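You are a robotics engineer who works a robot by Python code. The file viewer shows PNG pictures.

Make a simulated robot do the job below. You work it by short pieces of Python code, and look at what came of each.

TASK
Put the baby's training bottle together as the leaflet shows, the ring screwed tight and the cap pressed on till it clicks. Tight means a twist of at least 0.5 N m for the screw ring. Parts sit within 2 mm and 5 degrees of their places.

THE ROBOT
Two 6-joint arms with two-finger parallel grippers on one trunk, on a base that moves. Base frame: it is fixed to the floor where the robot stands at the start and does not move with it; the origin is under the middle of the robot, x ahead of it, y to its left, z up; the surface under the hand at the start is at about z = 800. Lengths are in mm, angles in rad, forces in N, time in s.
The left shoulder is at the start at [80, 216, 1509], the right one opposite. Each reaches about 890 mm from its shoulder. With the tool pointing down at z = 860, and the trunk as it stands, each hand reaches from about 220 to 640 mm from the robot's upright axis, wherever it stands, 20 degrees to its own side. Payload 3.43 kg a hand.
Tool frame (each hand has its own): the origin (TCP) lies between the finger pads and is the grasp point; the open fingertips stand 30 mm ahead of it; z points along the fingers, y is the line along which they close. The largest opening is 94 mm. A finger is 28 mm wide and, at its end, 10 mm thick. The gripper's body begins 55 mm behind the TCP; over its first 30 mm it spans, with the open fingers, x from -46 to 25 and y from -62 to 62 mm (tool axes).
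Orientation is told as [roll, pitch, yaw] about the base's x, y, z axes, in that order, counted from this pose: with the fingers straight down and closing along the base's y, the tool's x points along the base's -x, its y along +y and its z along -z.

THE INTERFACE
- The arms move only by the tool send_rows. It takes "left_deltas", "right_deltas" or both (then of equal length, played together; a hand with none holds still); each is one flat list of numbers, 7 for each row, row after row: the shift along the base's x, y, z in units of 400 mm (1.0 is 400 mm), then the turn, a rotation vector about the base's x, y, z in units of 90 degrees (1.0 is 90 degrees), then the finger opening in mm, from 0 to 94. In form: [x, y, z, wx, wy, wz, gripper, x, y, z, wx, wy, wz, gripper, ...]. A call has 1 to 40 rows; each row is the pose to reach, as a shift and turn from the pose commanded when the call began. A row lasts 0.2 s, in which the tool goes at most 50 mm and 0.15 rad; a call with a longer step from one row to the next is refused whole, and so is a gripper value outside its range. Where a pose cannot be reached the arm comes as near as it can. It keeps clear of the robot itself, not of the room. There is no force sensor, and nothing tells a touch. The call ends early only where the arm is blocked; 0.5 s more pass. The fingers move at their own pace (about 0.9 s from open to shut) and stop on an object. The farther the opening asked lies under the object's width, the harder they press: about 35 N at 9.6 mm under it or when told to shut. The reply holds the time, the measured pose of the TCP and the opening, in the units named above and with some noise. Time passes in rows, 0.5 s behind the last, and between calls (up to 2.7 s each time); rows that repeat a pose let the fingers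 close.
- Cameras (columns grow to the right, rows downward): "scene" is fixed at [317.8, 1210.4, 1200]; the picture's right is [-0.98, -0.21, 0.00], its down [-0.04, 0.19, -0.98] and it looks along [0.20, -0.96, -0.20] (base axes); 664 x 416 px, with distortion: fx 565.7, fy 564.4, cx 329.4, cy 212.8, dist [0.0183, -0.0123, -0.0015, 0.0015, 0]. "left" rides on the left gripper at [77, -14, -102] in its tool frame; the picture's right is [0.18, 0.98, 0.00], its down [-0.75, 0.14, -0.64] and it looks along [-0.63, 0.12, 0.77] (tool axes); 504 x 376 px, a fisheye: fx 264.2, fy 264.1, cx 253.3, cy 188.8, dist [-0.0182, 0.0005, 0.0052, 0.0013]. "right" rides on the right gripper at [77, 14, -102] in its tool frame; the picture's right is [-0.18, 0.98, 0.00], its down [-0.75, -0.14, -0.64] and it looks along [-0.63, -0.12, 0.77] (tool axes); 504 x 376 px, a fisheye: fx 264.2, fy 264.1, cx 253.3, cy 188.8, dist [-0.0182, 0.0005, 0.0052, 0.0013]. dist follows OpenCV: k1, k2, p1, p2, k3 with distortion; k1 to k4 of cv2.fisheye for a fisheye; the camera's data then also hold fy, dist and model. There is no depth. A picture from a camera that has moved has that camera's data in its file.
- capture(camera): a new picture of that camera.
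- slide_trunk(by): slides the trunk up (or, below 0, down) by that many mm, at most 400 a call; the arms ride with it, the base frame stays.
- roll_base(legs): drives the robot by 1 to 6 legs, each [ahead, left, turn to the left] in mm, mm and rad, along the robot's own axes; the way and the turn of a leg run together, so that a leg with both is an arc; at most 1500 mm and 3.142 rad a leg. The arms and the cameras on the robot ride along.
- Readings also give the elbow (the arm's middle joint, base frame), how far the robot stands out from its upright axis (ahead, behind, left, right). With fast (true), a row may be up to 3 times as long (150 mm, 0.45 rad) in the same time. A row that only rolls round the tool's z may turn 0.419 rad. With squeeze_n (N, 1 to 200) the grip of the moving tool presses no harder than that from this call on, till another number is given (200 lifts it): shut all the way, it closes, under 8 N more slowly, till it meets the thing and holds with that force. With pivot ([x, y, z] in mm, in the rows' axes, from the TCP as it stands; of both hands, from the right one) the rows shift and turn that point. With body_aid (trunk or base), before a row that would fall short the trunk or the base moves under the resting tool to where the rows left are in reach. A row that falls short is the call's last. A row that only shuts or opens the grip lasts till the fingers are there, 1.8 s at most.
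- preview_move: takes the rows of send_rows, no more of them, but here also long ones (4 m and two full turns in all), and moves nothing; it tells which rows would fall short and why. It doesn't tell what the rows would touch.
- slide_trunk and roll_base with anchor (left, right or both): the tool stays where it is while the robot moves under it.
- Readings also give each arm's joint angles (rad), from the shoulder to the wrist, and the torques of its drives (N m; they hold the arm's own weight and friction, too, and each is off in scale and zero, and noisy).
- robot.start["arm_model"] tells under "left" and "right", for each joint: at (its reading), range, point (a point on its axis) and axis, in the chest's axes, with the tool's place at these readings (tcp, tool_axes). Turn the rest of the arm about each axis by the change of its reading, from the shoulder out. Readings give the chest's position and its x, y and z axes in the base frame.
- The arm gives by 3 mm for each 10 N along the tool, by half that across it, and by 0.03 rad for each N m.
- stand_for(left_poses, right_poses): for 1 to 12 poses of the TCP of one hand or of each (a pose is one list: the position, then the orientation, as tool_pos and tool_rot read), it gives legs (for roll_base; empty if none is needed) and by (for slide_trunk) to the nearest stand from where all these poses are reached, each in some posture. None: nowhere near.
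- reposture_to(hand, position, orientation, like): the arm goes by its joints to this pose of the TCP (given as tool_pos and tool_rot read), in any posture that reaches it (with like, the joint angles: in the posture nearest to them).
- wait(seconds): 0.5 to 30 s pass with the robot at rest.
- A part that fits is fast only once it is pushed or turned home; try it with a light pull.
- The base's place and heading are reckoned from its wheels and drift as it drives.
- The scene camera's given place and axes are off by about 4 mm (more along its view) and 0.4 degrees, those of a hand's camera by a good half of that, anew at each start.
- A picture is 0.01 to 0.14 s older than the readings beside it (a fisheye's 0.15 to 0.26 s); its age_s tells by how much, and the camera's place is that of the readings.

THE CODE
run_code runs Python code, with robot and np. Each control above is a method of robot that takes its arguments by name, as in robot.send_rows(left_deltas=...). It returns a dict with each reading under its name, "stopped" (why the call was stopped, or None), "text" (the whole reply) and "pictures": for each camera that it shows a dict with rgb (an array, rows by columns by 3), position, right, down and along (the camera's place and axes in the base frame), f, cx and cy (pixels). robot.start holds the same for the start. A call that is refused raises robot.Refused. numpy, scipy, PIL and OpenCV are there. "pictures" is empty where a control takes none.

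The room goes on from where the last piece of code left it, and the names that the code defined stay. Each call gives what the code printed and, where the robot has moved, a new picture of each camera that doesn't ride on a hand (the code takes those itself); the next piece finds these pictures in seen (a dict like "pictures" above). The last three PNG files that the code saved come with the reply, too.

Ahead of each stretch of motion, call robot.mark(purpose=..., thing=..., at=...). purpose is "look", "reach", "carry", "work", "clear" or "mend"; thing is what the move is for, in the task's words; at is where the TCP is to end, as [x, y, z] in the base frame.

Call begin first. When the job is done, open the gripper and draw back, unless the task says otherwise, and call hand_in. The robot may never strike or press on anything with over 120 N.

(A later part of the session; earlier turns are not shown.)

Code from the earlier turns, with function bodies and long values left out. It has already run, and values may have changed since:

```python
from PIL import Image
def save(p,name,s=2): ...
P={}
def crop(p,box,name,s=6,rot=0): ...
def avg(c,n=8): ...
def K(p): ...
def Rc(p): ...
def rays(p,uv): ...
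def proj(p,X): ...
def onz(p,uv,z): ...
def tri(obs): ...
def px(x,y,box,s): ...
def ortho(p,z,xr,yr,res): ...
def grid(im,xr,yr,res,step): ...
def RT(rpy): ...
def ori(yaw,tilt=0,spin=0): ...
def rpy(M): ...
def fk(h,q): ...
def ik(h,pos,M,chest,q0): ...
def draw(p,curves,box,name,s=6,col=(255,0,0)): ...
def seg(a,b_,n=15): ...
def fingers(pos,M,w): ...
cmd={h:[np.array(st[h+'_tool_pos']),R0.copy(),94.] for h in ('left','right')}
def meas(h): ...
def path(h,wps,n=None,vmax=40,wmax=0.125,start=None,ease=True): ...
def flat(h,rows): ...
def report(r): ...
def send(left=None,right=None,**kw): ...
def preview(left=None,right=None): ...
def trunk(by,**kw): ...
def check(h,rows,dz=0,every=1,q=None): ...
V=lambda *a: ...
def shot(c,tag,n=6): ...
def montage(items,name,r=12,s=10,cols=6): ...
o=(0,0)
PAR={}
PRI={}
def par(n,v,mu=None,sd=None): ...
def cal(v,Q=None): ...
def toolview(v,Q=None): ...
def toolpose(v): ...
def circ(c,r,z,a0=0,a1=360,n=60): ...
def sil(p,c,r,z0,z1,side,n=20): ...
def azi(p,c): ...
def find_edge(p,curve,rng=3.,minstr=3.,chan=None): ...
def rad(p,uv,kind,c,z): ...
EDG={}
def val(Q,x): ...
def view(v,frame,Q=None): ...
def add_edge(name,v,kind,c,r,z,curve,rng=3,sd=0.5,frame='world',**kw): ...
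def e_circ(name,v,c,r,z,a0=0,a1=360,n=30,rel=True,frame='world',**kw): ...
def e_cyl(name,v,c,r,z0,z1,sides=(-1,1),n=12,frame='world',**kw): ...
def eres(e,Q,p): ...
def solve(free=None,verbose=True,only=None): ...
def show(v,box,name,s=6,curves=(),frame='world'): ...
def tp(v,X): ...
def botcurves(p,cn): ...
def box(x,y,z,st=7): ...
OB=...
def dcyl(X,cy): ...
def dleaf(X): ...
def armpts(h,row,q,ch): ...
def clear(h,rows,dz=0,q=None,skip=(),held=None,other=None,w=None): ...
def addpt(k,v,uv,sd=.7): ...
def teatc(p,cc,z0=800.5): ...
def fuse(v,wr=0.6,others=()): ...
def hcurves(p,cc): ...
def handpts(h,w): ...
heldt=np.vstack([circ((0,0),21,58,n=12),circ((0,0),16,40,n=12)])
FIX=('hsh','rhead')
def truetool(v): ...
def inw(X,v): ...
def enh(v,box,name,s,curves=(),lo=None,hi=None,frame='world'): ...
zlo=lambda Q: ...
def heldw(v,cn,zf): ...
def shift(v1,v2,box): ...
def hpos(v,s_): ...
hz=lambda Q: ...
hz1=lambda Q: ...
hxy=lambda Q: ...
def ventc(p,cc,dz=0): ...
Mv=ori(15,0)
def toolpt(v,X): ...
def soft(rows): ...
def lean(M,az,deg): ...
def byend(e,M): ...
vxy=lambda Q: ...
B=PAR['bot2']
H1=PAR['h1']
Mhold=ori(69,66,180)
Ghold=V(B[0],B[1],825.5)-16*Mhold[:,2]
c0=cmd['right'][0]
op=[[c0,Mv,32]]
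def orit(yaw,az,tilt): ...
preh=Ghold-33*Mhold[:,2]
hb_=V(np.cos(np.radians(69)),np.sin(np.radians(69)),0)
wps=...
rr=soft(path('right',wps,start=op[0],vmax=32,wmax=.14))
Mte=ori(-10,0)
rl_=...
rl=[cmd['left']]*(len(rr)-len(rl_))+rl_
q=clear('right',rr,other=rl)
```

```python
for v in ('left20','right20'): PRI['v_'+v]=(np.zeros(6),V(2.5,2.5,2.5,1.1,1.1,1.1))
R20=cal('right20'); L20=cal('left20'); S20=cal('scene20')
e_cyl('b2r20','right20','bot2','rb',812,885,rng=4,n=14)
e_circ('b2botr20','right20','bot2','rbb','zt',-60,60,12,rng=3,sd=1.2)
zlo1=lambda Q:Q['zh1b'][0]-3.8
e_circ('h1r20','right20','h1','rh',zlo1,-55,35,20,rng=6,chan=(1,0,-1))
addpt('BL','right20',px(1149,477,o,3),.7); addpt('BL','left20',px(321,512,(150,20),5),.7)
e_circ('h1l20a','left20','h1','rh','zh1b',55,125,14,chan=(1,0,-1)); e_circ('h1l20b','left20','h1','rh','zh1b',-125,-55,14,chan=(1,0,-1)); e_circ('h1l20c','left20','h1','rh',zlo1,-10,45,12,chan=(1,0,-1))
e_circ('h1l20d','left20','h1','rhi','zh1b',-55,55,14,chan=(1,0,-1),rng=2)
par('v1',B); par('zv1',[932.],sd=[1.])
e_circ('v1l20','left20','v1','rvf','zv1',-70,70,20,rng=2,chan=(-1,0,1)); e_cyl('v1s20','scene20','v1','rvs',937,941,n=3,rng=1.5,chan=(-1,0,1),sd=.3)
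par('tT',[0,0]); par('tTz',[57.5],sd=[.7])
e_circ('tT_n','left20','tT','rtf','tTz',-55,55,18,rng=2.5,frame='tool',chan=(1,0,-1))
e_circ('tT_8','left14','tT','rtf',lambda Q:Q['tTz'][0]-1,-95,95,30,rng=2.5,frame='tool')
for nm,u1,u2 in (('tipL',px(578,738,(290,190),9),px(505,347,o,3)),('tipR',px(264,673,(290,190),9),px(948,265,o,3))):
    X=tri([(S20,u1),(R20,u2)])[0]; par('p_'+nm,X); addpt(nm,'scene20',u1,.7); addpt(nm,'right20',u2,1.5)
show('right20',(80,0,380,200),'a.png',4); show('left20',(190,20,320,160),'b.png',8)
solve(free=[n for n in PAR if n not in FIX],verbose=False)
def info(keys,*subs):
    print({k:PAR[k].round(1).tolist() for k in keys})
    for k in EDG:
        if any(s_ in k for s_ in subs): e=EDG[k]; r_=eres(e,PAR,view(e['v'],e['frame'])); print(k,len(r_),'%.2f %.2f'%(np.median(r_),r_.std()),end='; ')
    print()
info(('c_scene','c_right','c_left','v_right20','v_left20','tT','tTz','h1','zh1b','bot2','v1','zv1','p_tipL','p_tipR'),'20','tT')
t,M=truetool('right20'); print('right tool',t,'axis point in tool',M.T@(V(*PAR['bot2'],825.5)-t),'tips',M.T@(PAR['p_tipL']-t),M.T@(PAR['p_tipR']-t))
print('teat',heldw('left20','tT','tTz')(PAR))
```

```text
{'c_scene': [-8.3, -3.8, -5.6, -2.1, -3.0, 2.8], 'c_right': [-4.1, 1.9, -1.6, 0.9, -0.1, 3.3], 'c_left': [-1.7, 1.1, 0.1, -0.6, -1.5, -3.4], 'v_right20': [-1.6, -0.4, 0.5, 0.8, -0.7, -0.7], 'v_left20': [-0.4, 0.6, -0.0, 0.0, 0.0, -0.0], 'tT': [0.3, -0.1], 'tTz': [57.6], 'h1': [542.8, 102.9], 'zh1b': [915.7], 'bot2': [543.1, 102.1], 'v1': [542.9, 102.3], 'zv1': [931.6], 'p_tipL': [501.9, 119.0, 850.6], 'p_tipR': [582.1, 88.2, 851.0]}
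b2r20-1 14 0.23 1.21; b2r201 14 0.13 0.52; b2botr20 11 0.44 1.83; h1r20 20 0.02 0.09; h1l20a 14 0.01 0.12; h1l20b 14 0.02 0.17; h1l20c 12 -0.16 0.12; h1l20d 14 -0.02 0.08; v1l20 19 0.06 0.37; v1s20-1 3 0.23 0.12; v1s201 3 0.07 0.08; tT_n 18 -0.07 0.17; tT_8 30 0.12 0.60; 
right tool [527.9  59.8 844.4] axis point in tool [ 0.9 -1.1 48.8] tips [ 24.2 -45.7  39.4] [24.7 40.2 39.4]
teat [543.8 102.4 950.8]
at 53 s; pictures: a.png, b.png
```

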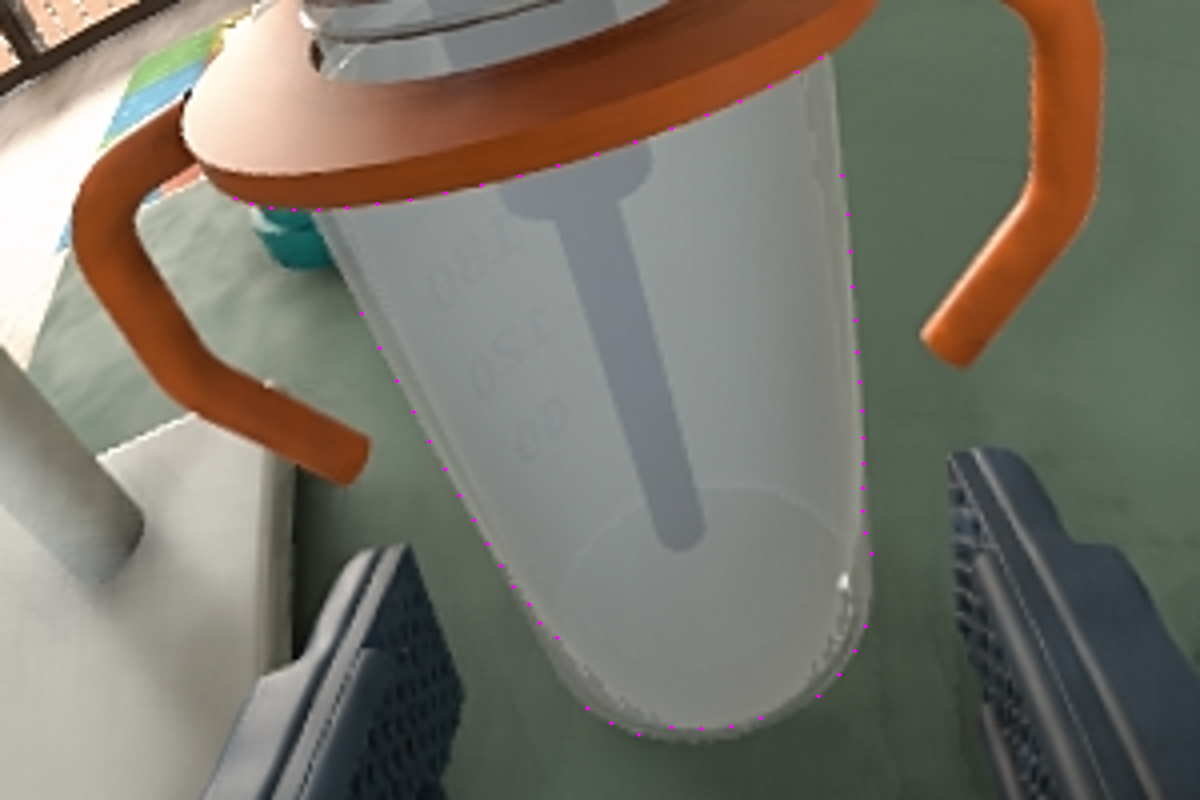

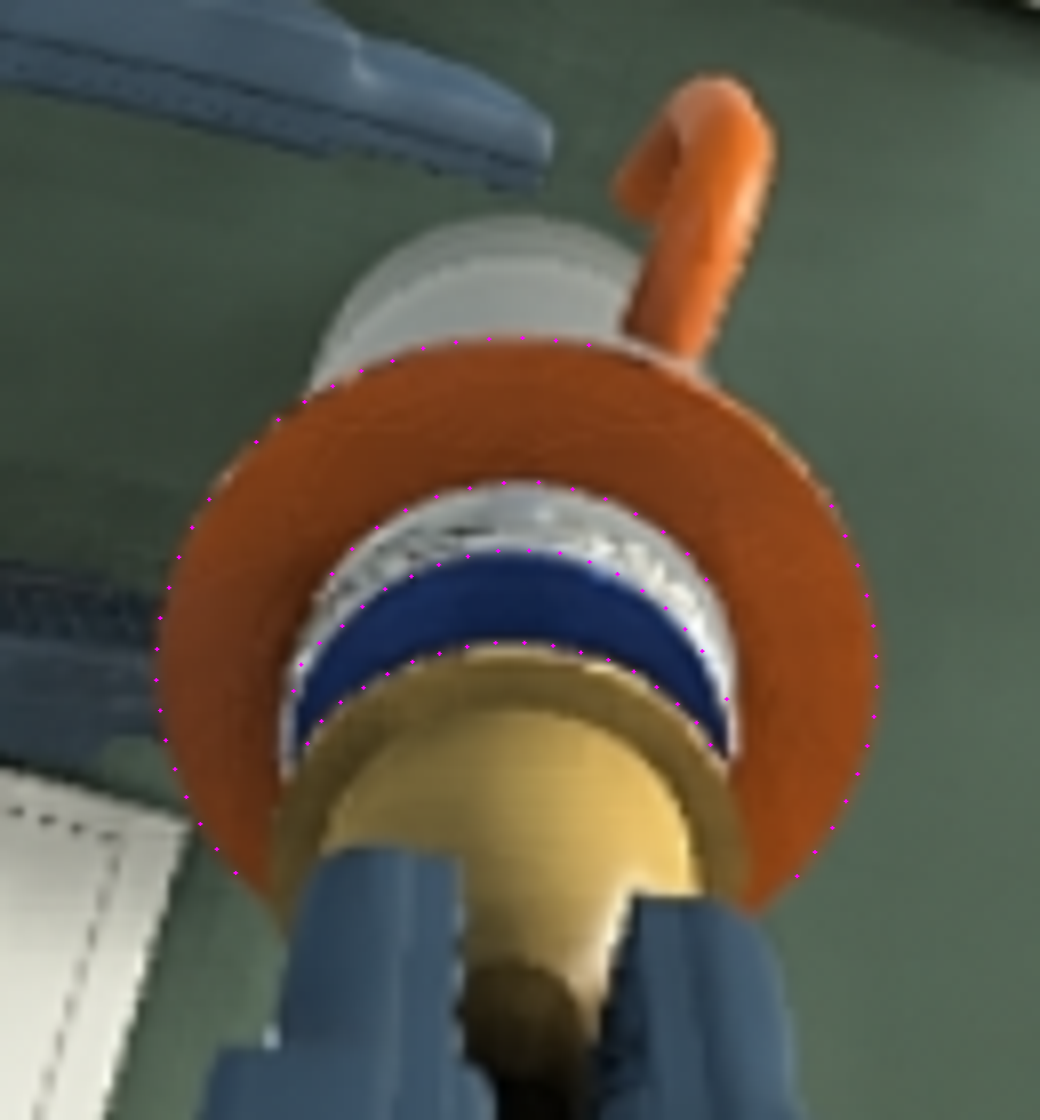

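```python
Gh2=cmd['right'][0]+Mhold@V(1.2,-1.5,32.8)
robot.mark(purpose='reach',thing='bottle (to hold it)',at=list(Gh2))
rr=path('right',[(Gh2,Mhold,68)],vmax=9)
send(right=rr+[[Gh2,Mhold,68],[Gh2,Mhold,45]])
for c_ in ('scene','left','right'): shot(c_,'21',8)
fuse('left21',others=['left20']); fuse('right21')
print('shift scene',shift('scene20','scene21',(305,236,345,270)),'left',shift('left20','left21',(205,55,305,100)),shift('left20','left21',(225,105,285,160)))
show('right21',(0,0,504,376),'a.png',2)
show('left21',(150,20,360,240),'b.png',5,[circ(PAR['h1'],35.7,915.7),circ(PAR['v1'],20.6,931.6)])
show('scene21',(290,190,400,310),'c.png',9,[circ(B,20.6,933)])
```

```text
t 55.6 stopped None trunk [-770.0, 70.0] base [2.7, -0.7, -0.001]
left [ 542.8  103.2 1008.4] err [ 1.2 -1.4 -0.6] roterr(mrad) [-1.6  3.4 -0.5] w 10.8 q [-0.237, 0.37, 0.0, 1.618, 0.002, -1.962, 0.063] tq [-0.01, 14.6, 0.38, 6.06, 0.01, -0.01, -0.12]
right [537.2  89.2 832.8] err [ 0.6 -0.1 -0.4] roterr(mrad) [-5.3 -0.1 -4.2] w 57.0 q [-0.325, 0.358, 0.0, 0.651, 1.522, -0.778, 1.182] tq [-0.1, 13.28, 0.47, 4.47, 0.57, -0.2, -0.02]
shift scene ([0.22, 0.13], 0.943) left ([0.47, -0.81], 0.967) ([0.16, -0.01], 0.99)
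at 56 s; pictures: scene, a.png, b.png, c.png
```

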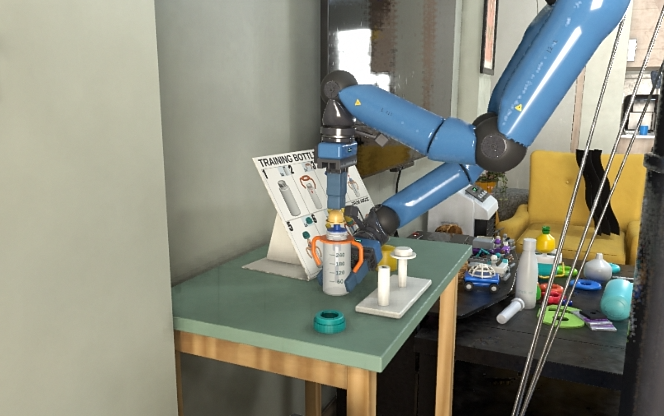

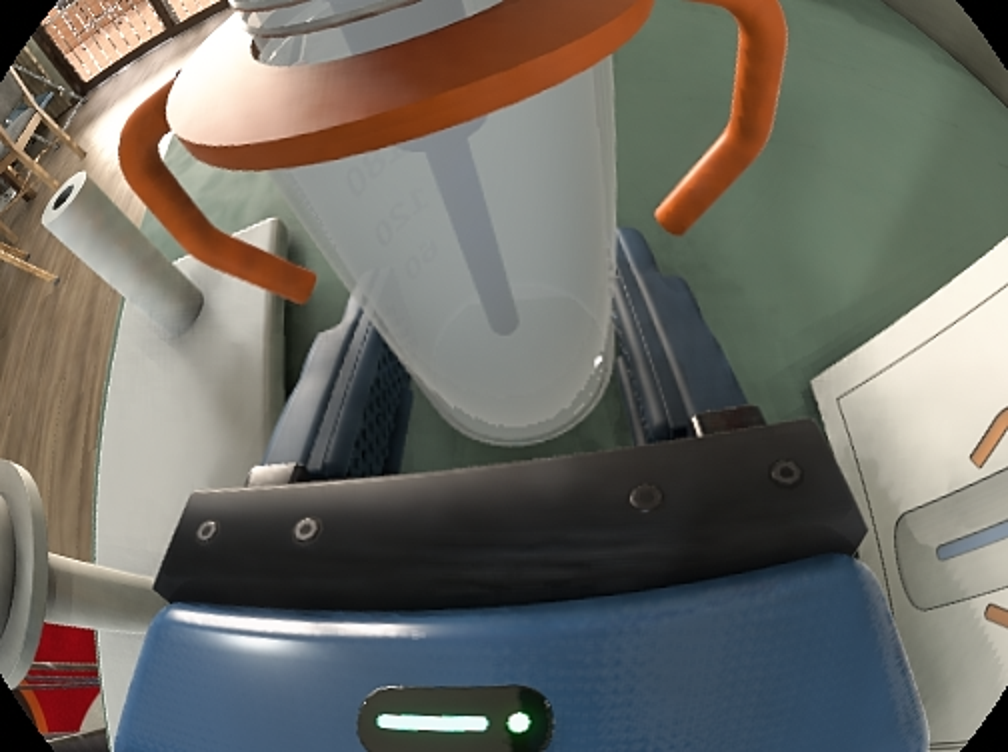

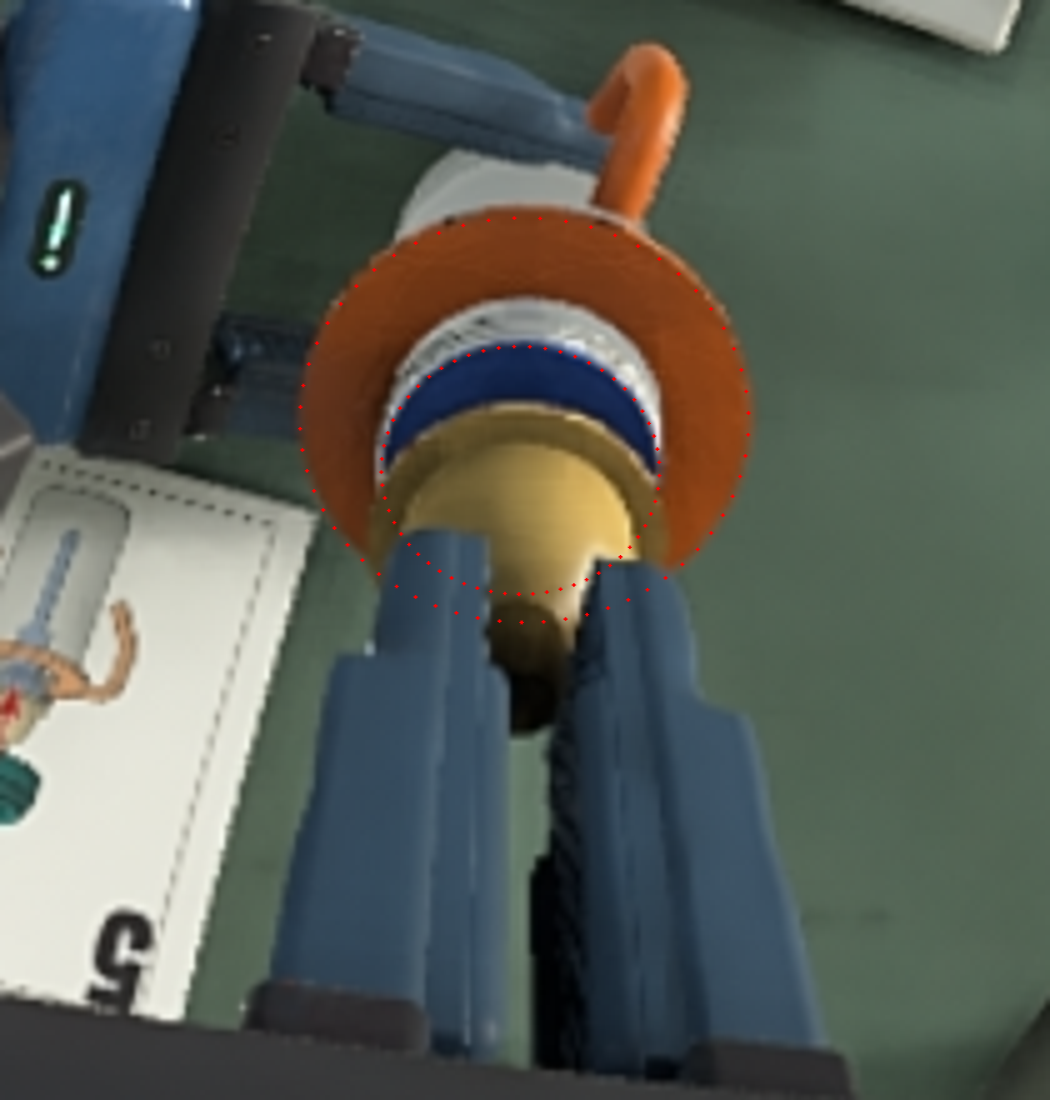

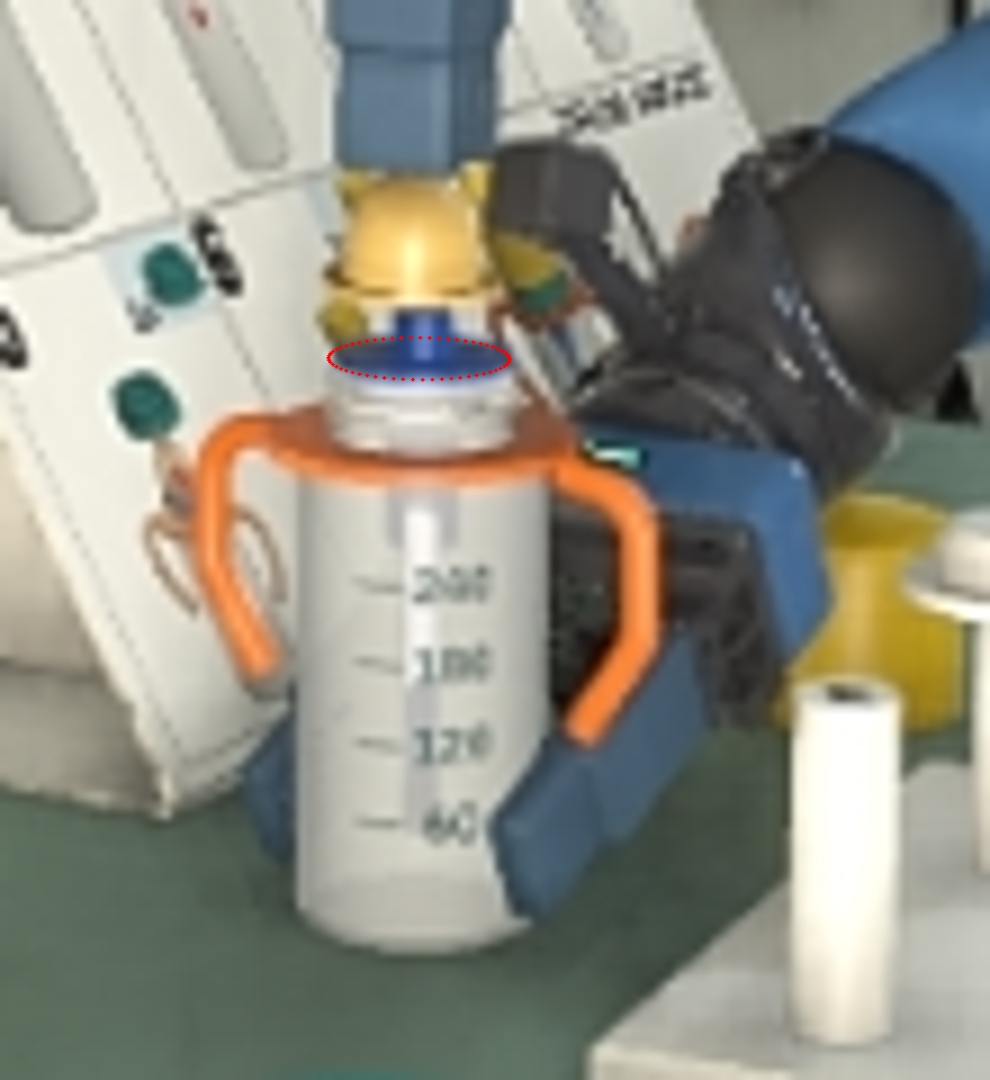

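```python
PAR['v_left21']=PAR['v_left20'].copy(); P['left21'].update({k:P['left20'][k] for k in('position','right','down','along')})
par('v2',PAR['v1']+[-.5,.3]); par('h2',PAR['h1']+[-.5,.3])
e_circ('v2l21','left21','v2','rvf','zv1',-70,70,20,rng=2,chan=(-1,0,1)); e_cyl('v2s21','scene21','v2','rvs',937,941,n=3,rng=1.5,chan=(-1,0,1),sd=.3)
e_circ('h2l21a','left21','h2','rh','zh1b',55,125,14,chan=(1,0,-1)); e_circ('h2l21b','left21','h2','rh','zh1b',-125,-55,14,chan=(1,0,-1)); e_circ('h2l21c','left21','h2','rh',zlo1,-10,45,12,chan=(1,0,-1))
solve(free=['v2','h2'],only=lambda k:k[:2] in('v2','h2'))
par('rtd',[15.5])
txy=lambda v:(lambda Q:heldw(v,'tT','tTz')(Q)[:2])
e_cyl('ts21','scene21',txy('left21'),'rtd',956,962,n=4,rng=1.5,chan=(1,0,-1))
for k in ('ts211','ts21-1'): e=EDG[k]; print(k,eres(e,PAR,cal('scene21')).round(2).tolist())
tw=heldw('left21','tT','tTz')(PAR); print('teat bottom',tw,'vent',PAR['v2'])
c0,M0,_=cmd['left']; e0=c0+57.6*M0[:,2]
e1=e0+np.r_[PAR['v2']-tw[:2],936.5-tw[2]]
robot.mark(purpose='carry',thing='teat',at=list(e1+V(0,0,54)))
send(left=soft(path('left',[(e1-57.6*Mte[:,2],Mte,6)],vmax=5)))
for c_ in ('scene','left'): shot(c_,'22',8)
fuse('left22')
show('left22',(190,20,320,180),'a.png',8,[circ(PAR['h2'],35.7,915.7),circ(PAR['v2'],20.6,931.6)])
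show('scene22',(305,195,375,265),'b.png',14,[circ(PAR['v2'],20.6,933)])
```

```text
v2 [542.3 102.8] +- [0.2 0.3]
h2 [542.1 103.2] +- [0.2 0.1]
ts211 [-1.1, -1.1, -1.1, -1.0]
ts21-1 [0.4, 0.2, 0.1, 0.1]
teat bottom [543.8 102.4 950.8] vent [542.3 102.8]
t 57.0 stopped None trunk [-770.0, 70.0] base [2.7, -0.7, -0.001]
left [541.1 102.2 994.1] err [-0.5 -2.3 -0.6] roterr(mrad) [-3.8 -4.4  0.5] w 10.7 q [-0.241, 0.37, 0.0, 1.571, 0.0, -1.936, 0.065] tq [0.57, 14.63, 0.15, 7.09, 0.0, -0.02, -0.15]
right [537.2  89.1 832.8] err [ 0.6 -0.2 -0.4] roterr(mrad) [-5.3 -0.1 -4.2] w 57.0 q [-0.323, 0.356, 0.0, 0.651, 1.522, -0.777, 1.182] tq [-0.2, 12.54, 0.17, 4.84, 0.4, -0.24, 0.04]
at 57 s; pictures: scene, a.png, b.png
```

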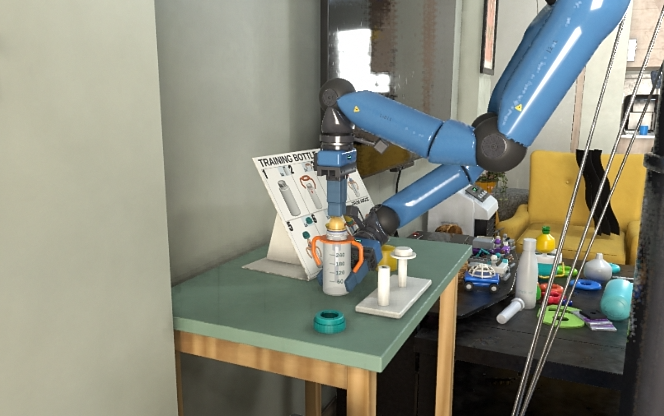

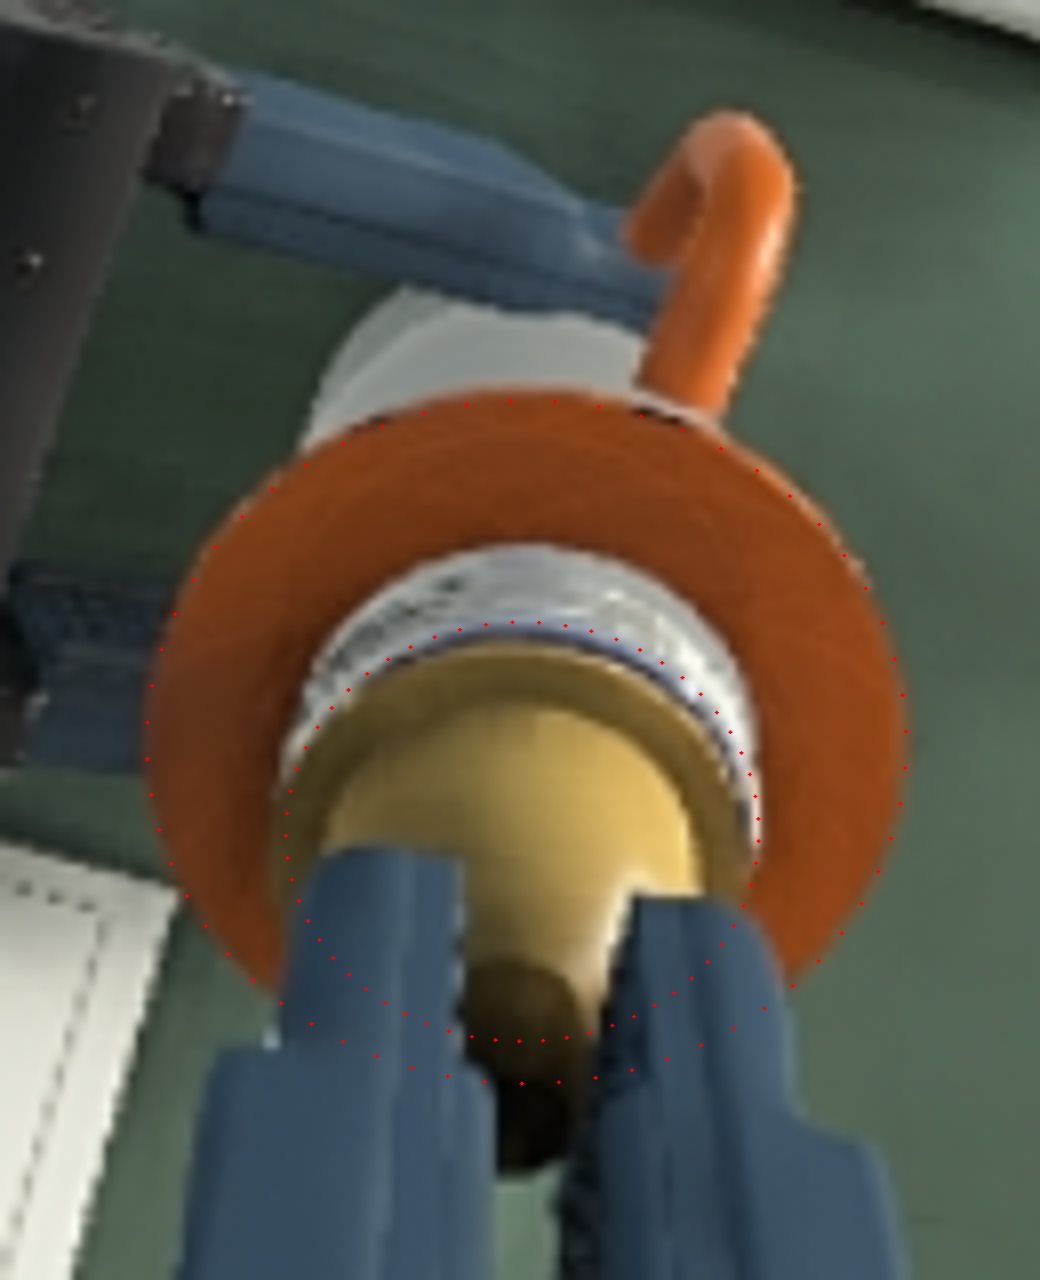

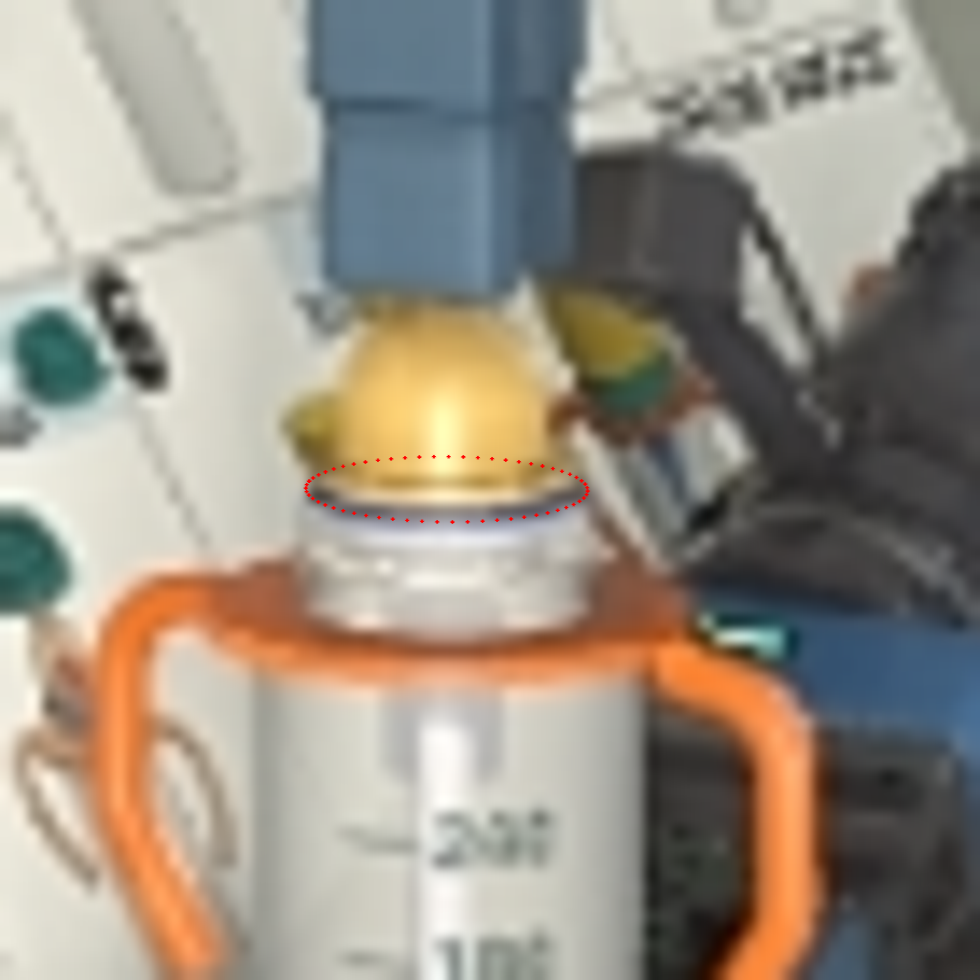

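```python
PRI['v_left22']=(np.zeros(6),V(2.5,2.5,2.5,1.1,1.1,1.1))
e_circ('h2l22a','left22','h2','rh','zh1b',55,125,14,chan=(1,0,-1)); e_circ('h2l22b','left22','h2','rh','zh1b',-125,-55,14,chan=(1,0,-1)); e_circ('h2l22c','left22','h2','rh',zlo1,-10,45,12,chan=(1,0,-1))
e_circ('v2l22','left22','v2','rvf','zv1',-60,20,14,rng=1.2,chan=(1,1,1))
addpt('BL','left22',px(181,890,(190,20),8),.7)
e_cyl('ts22','scene22',txy('left22'),'rtd',940,945,n=4,rng=1.5,chan=(1,0,-1))
solve(free=['v_left22'],only=lambda k:'l22' in k or 'left22' in k,verbose=False)
info(('v_left22','v2','h2'),'22')
tw=heldw('left22','tT','tTz')(PAR); print('teat bottom',tw,'vent',PAR['v2'])
show('scene22',(320,205,355,245),'b.png',25,[circ(PAR['v2'],20.6,933),circ(tw,20.5,tw[2]+1)])
```

```text
{'v_left22': [-1.3, 0.3, -0.4, 0.2, -0.4, -0.1], 'v2': [542.3, 102.8], 'h2': [542.1, 103.2]}
h2l22a 14 -0.07 0.25; h2l22b 14 0.12 0.31; h2l22c 12 0.08 0.28; v2l22 14 -0.38 0.23; ts22-1 4 0.02 0.19; ts221 4 -0.57 0.26; 
teat bottom [541.8 101.9 936.5] vent [542.3 102.8]
at 57 s; pictures: b.png
```

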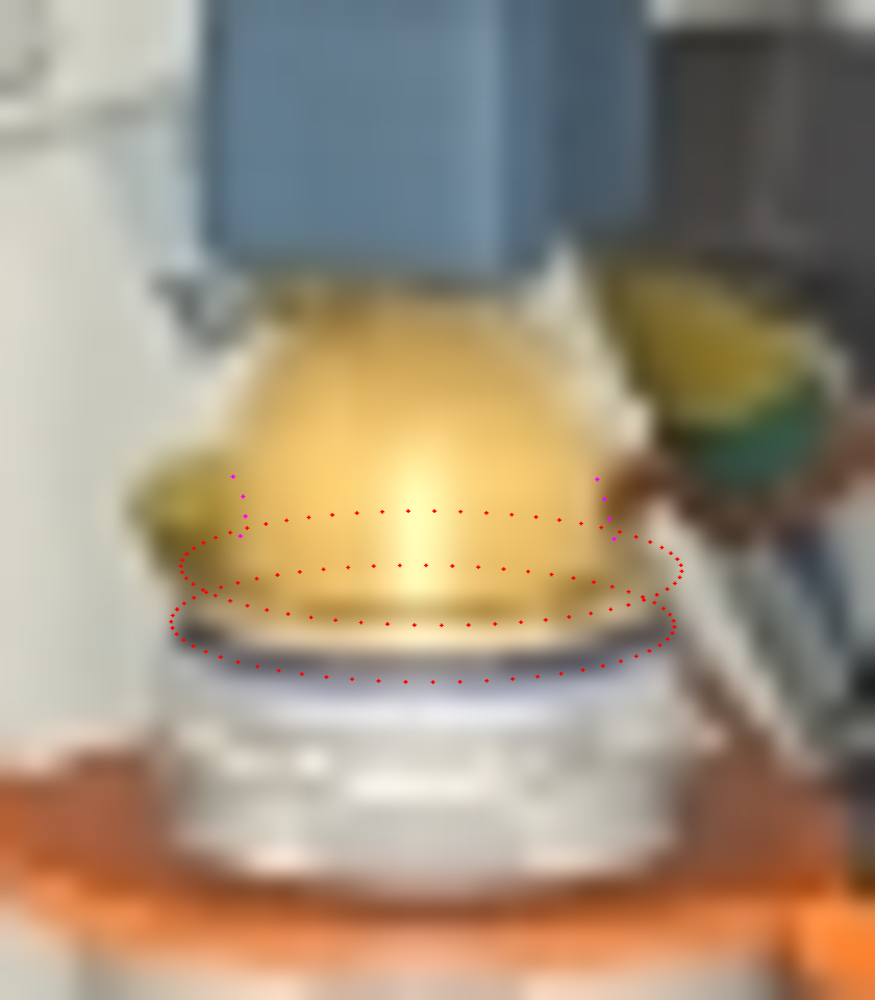

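```python
c0=cmd['left'][0]; d=V(.2,.9,0)
send(left=[[c0+d*f_+V(0,0,z),Mte,6] for f_,z in ((1,-.7),(1,-2.2),(1,-3.5),(1,-3.9))])
for c_ in ('scene','left','right'): shot(c_,'23',8)
fuse('left23'); PRI['v_left23']=(np.zeros(6),V(2.5,2.5,2.5,1.1,1.1,1.1))
e_circ('h2l23a','left23','h2','rh','zh1b',55,125,14,chan=(1,0,-1)); e_circ('h2l23b','left23','h2','rh','zh1b',-125,-55,14,chan=(1,0,-1)); e_circ('h2l23c','left23','h2','rh',zlo1,-10,45,12,chan=(1,0,-1))
solve(free=['v_left23'],only=lambda k:'l23' in k,verbose=False)
tw=heldw('left23','tT','tTz')(PAR); print('teat bottom',tw,'vent',PAR['v2'],PAR['v_left23'],shift('left22','left23',(228,100,285,125)))
show('left23',(190,20,320,180),'a.png',8,[circ(PAR['v2'],20.6,931.6)])
show('scene23',(320,205,355,245),'b.png',25,[circ(PAR['v2'],20.6,933)])
```

```text
t 57.9 stopped None trunk [-770.0, 70.0] base [2.7, -0.7, -0.001]
left [542.6 102.5 992.9] err [ 0.8 -2.9  2.1] roterr(mrad) [-2.2 -6.7 -3.5] w 10.7 q [-0.237, 0.368, 0.0, 1.569, 0.0, -1.93, 0.063] tq [-0.02, 12.23, 0.39, 4.61, -0.07, 0.39, -0.08]
right [537.2  89.1 832.8] err [ 0.6 -0.2 -0.4] roterr(mrad) [-3.7  1.4 -7.7] w 57.0 q [-0.323, 0.36, 0.0, 0.646, 1.522, -0.777, 1.183] tq [-0.95, 12.23, 0.15, 4.84, 0.47, -0.56, -0.04]
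teat bottom [542.4 102.7 935.2] vent [542.3 102.8] [ 0.4  0.7  0.2  0.7 -0.6 -0.1] ([-1.07, -0.21], 0.924)
at 58 s; pictures: scene, a.png, b.png
```

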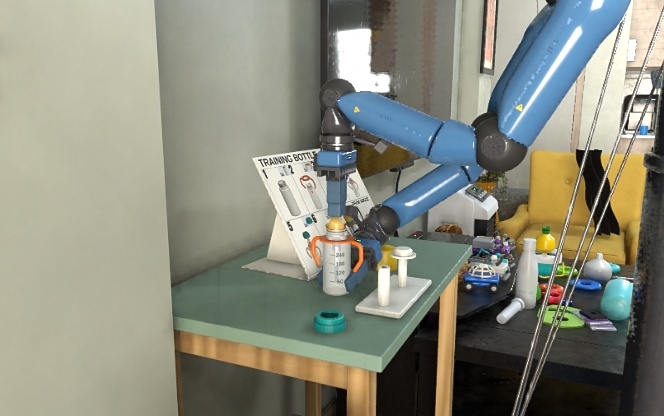

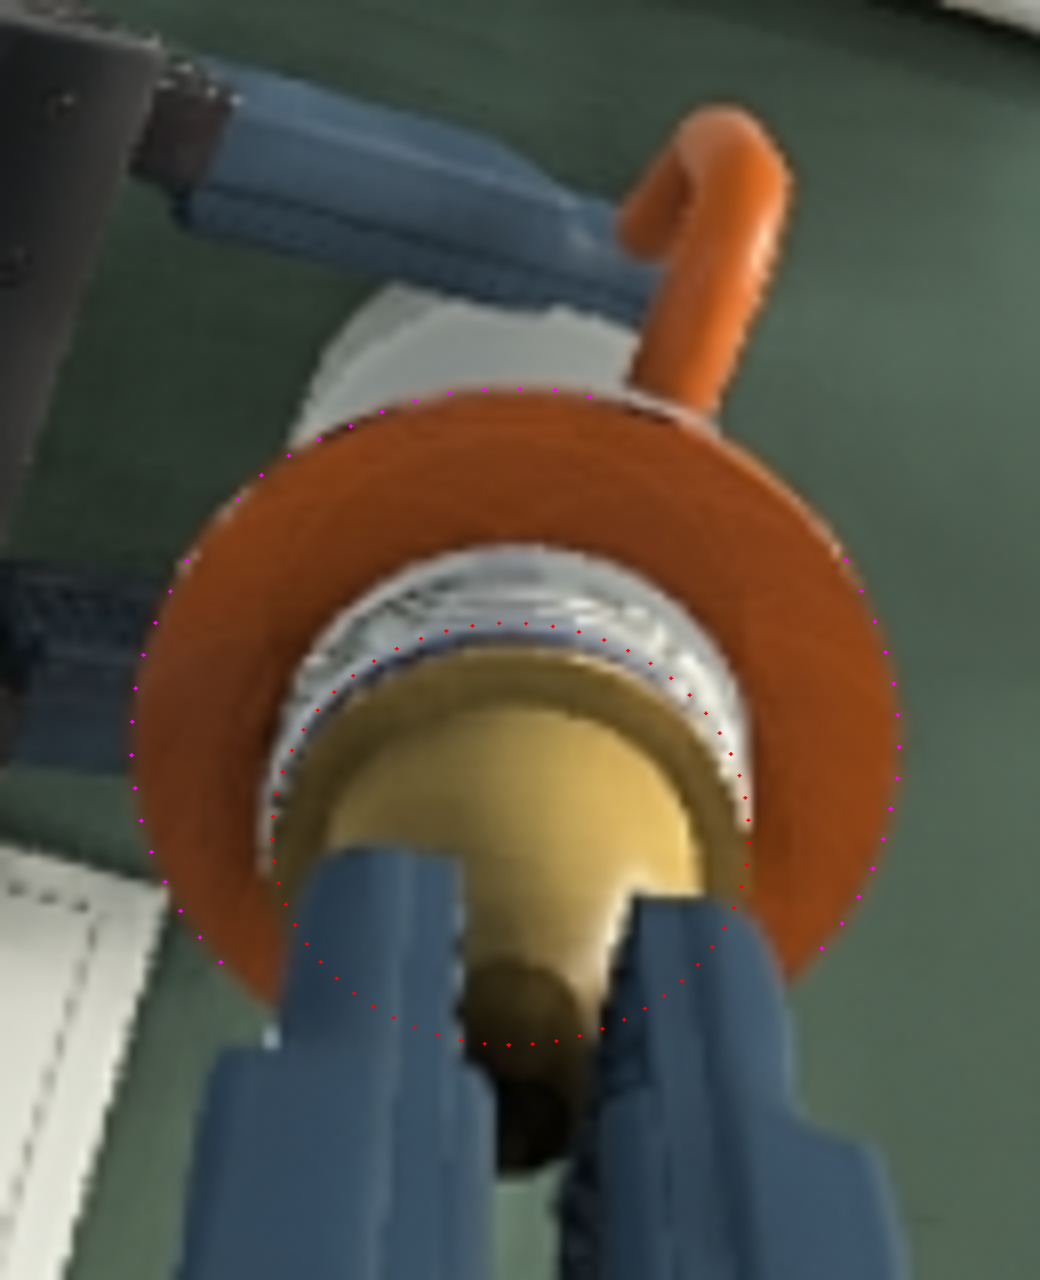

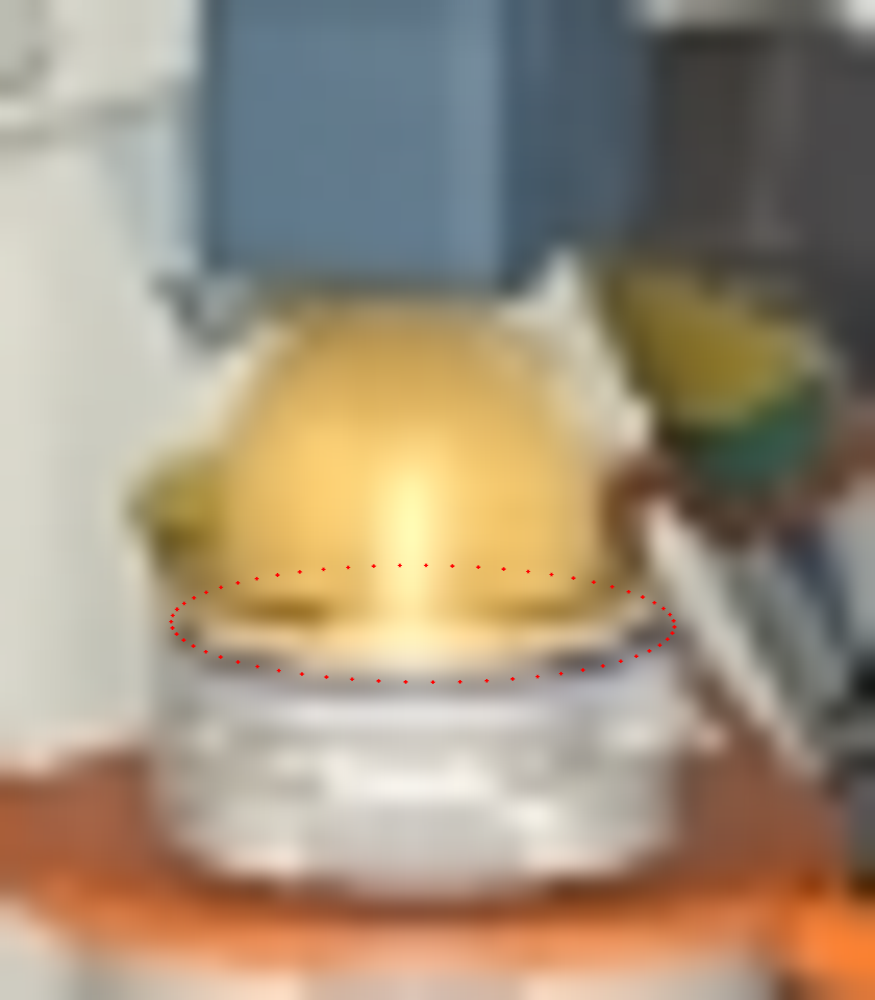

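```python
par('r0',PAR['p_ring'][:2]); par('rr1',[28.]); par('rr2',[25.]); par('rri',[16.5]); par('zr',[821.5]); par('zr1',[812.])
def ringc(p,cc,dz=0): 
    g=lambda k:PAR[k][0]
    return [circ(cc,g('rr1'),800.8+dz),circ(cc,g('rr1'),g('zr1')+dz),circ(cc,g('rr2'),g('zr')+dz),circ(cc,g('rri'),g('zr')+dz)]
ims=[]
for v in ('left0','left14','right17','right16'):
    u=proj(cal(v),[*PAR['r0'],812])[0]; bx=(int(u[0])-35,int(u[1])-35,int(u[0])+35,int(u[1])+35)
    show(v,bx,'t.png',10,ringc(cal(v),PAR['r0'])); ims.append(np.array(Image.open('t.png')))
Image.fromarray(np.vstack([np.hstack(ims[:2]),np.hstack(ims[2:])])).save('a.png')
show('scene23',(305,300,355,340),'b.png',22,ringc(cal('scene23'),PAR['r0']))
crop(P['right4'],(245,155,315,235),'c.png',12,180)
```

```text
at 58 s; pictures: a.png, b.png, c.png
```

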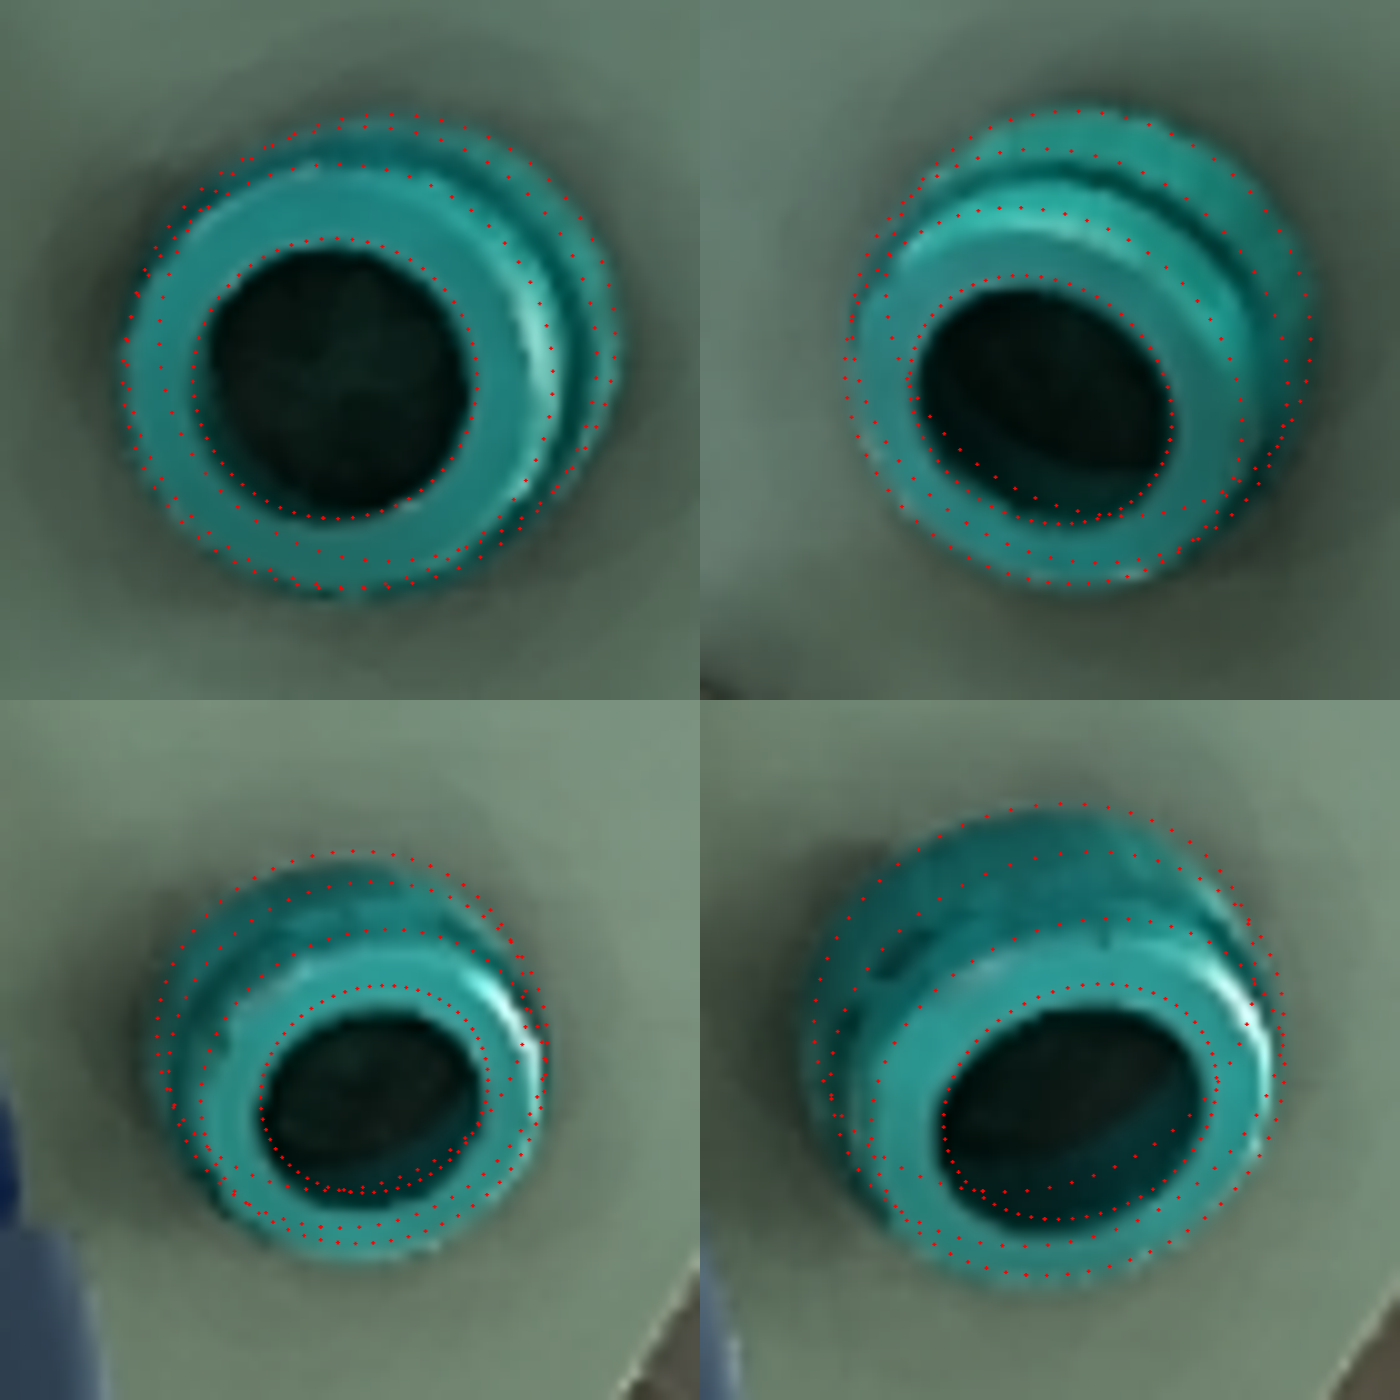

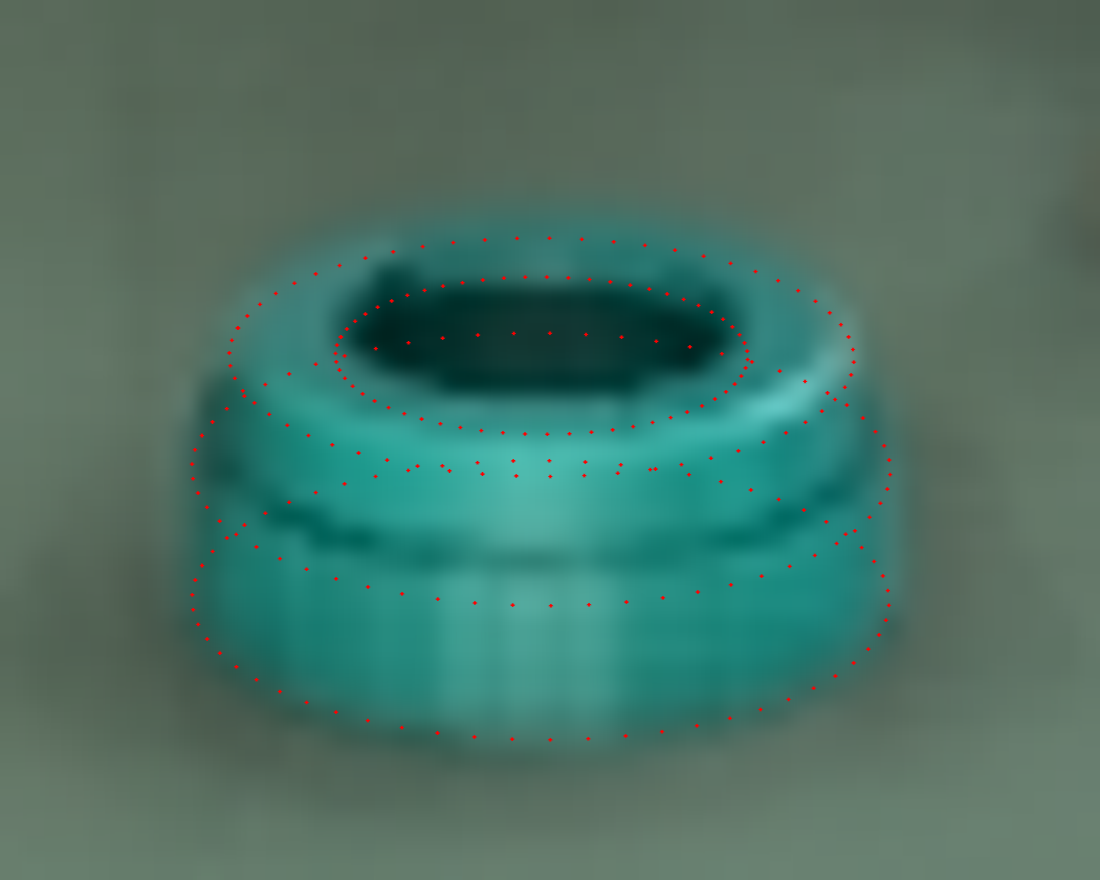

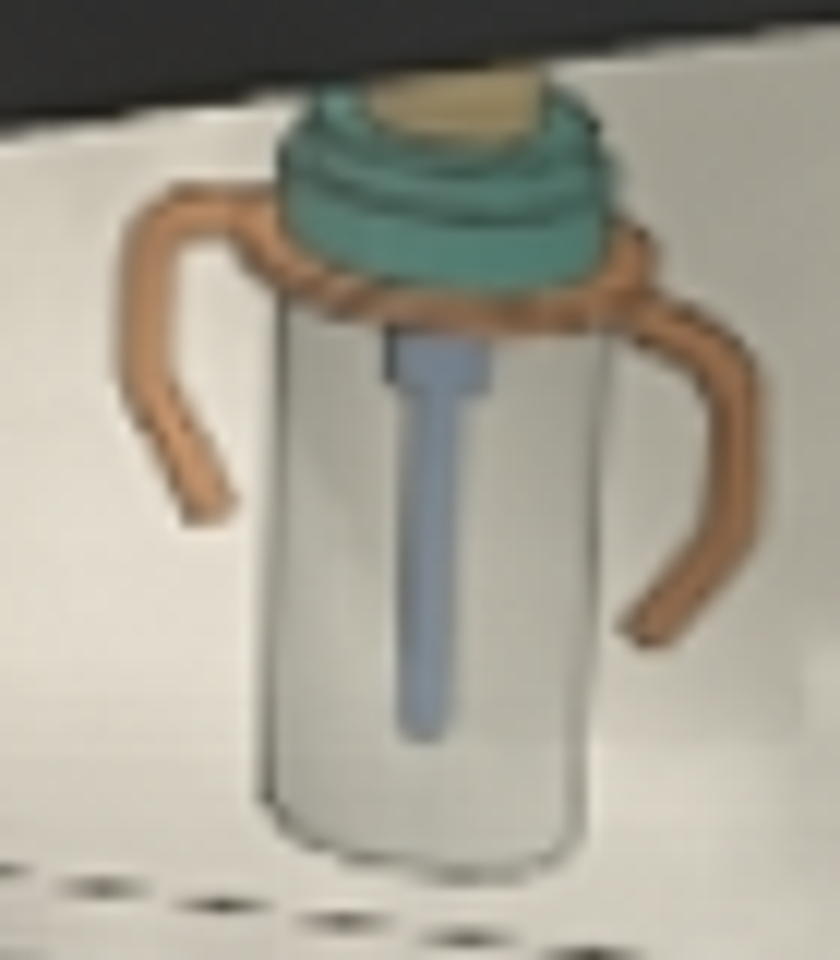

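```python
PAR['zr'][:]=823.6; PAR['zr1'][:]=815; PAR['rr1'][:]=28.5; PAR['rr2'][:]=25.3; PAR['rri'][:]=16
RG=PAR['r0']; B=PAR['v2']
OB['bottle']=[(*B,30,800,912),(*B,22,912,938),(*B,36,912,916),(*B,15.5,938,958),(*B,6.5,958,976)]
OB['ring']=[(*RG,28.5,800,824)]
c0=cmd['left'][0]; op=[[c0+V(0,0,2.5),Mte,6],[c0+V(0,0,2.5),Mte,34]]
Mr=ori(85,0)
rl=soft(path('left',[(c0+V(-1,8,17),lean(ori(-10,0),-14,1.5),36),(V(534,160,1008),lean(ori(8,0),-5,2),50),(V(520,262,950),ori(55,0),72),(V(RG[0],RG[1]+2,870),Mr,76)],start=op[1],vmax=34,wmax=.14))
clear('left',rl); preview(left=op+rl)
for r_ in rl[:7]: print(r_[0],np.degrees(rpy(r_[1])))
```

```text
left 21 rows {'bottle': (2.0, 1), 'ring': (18.5, 20), 'handles': (59.7, 0), 'rack': (64.7, 20), 'table': (39.5, 20), 'ik': (-0.0, 20), 'other': (45.2, 0)} q4min 79 q6min -115 q7 2..75
23 rows: every row is in reach
[541.5 107.9 999.2] [ -0.   -0.5 -10. ]
[ 540.5  115.7 1007.8] [-0.1 -1.8 -9.8]
[ 538.5  129.4 1007.9] [-0.3 -2.8 -6.4]
[ 536.3  144.6 1008. ] [-0.4 -2.7 -0. ]
[ 534.1  159.1 1008. ] [-0.5 -2.   7.5]
[ 532.2  172.9 1006.9] [-0.4 -1.4 14.7]
[ 530.2  187.  1003.3] [-0.3 -0.9 21.2]
at 58 s; pictures: scene
```

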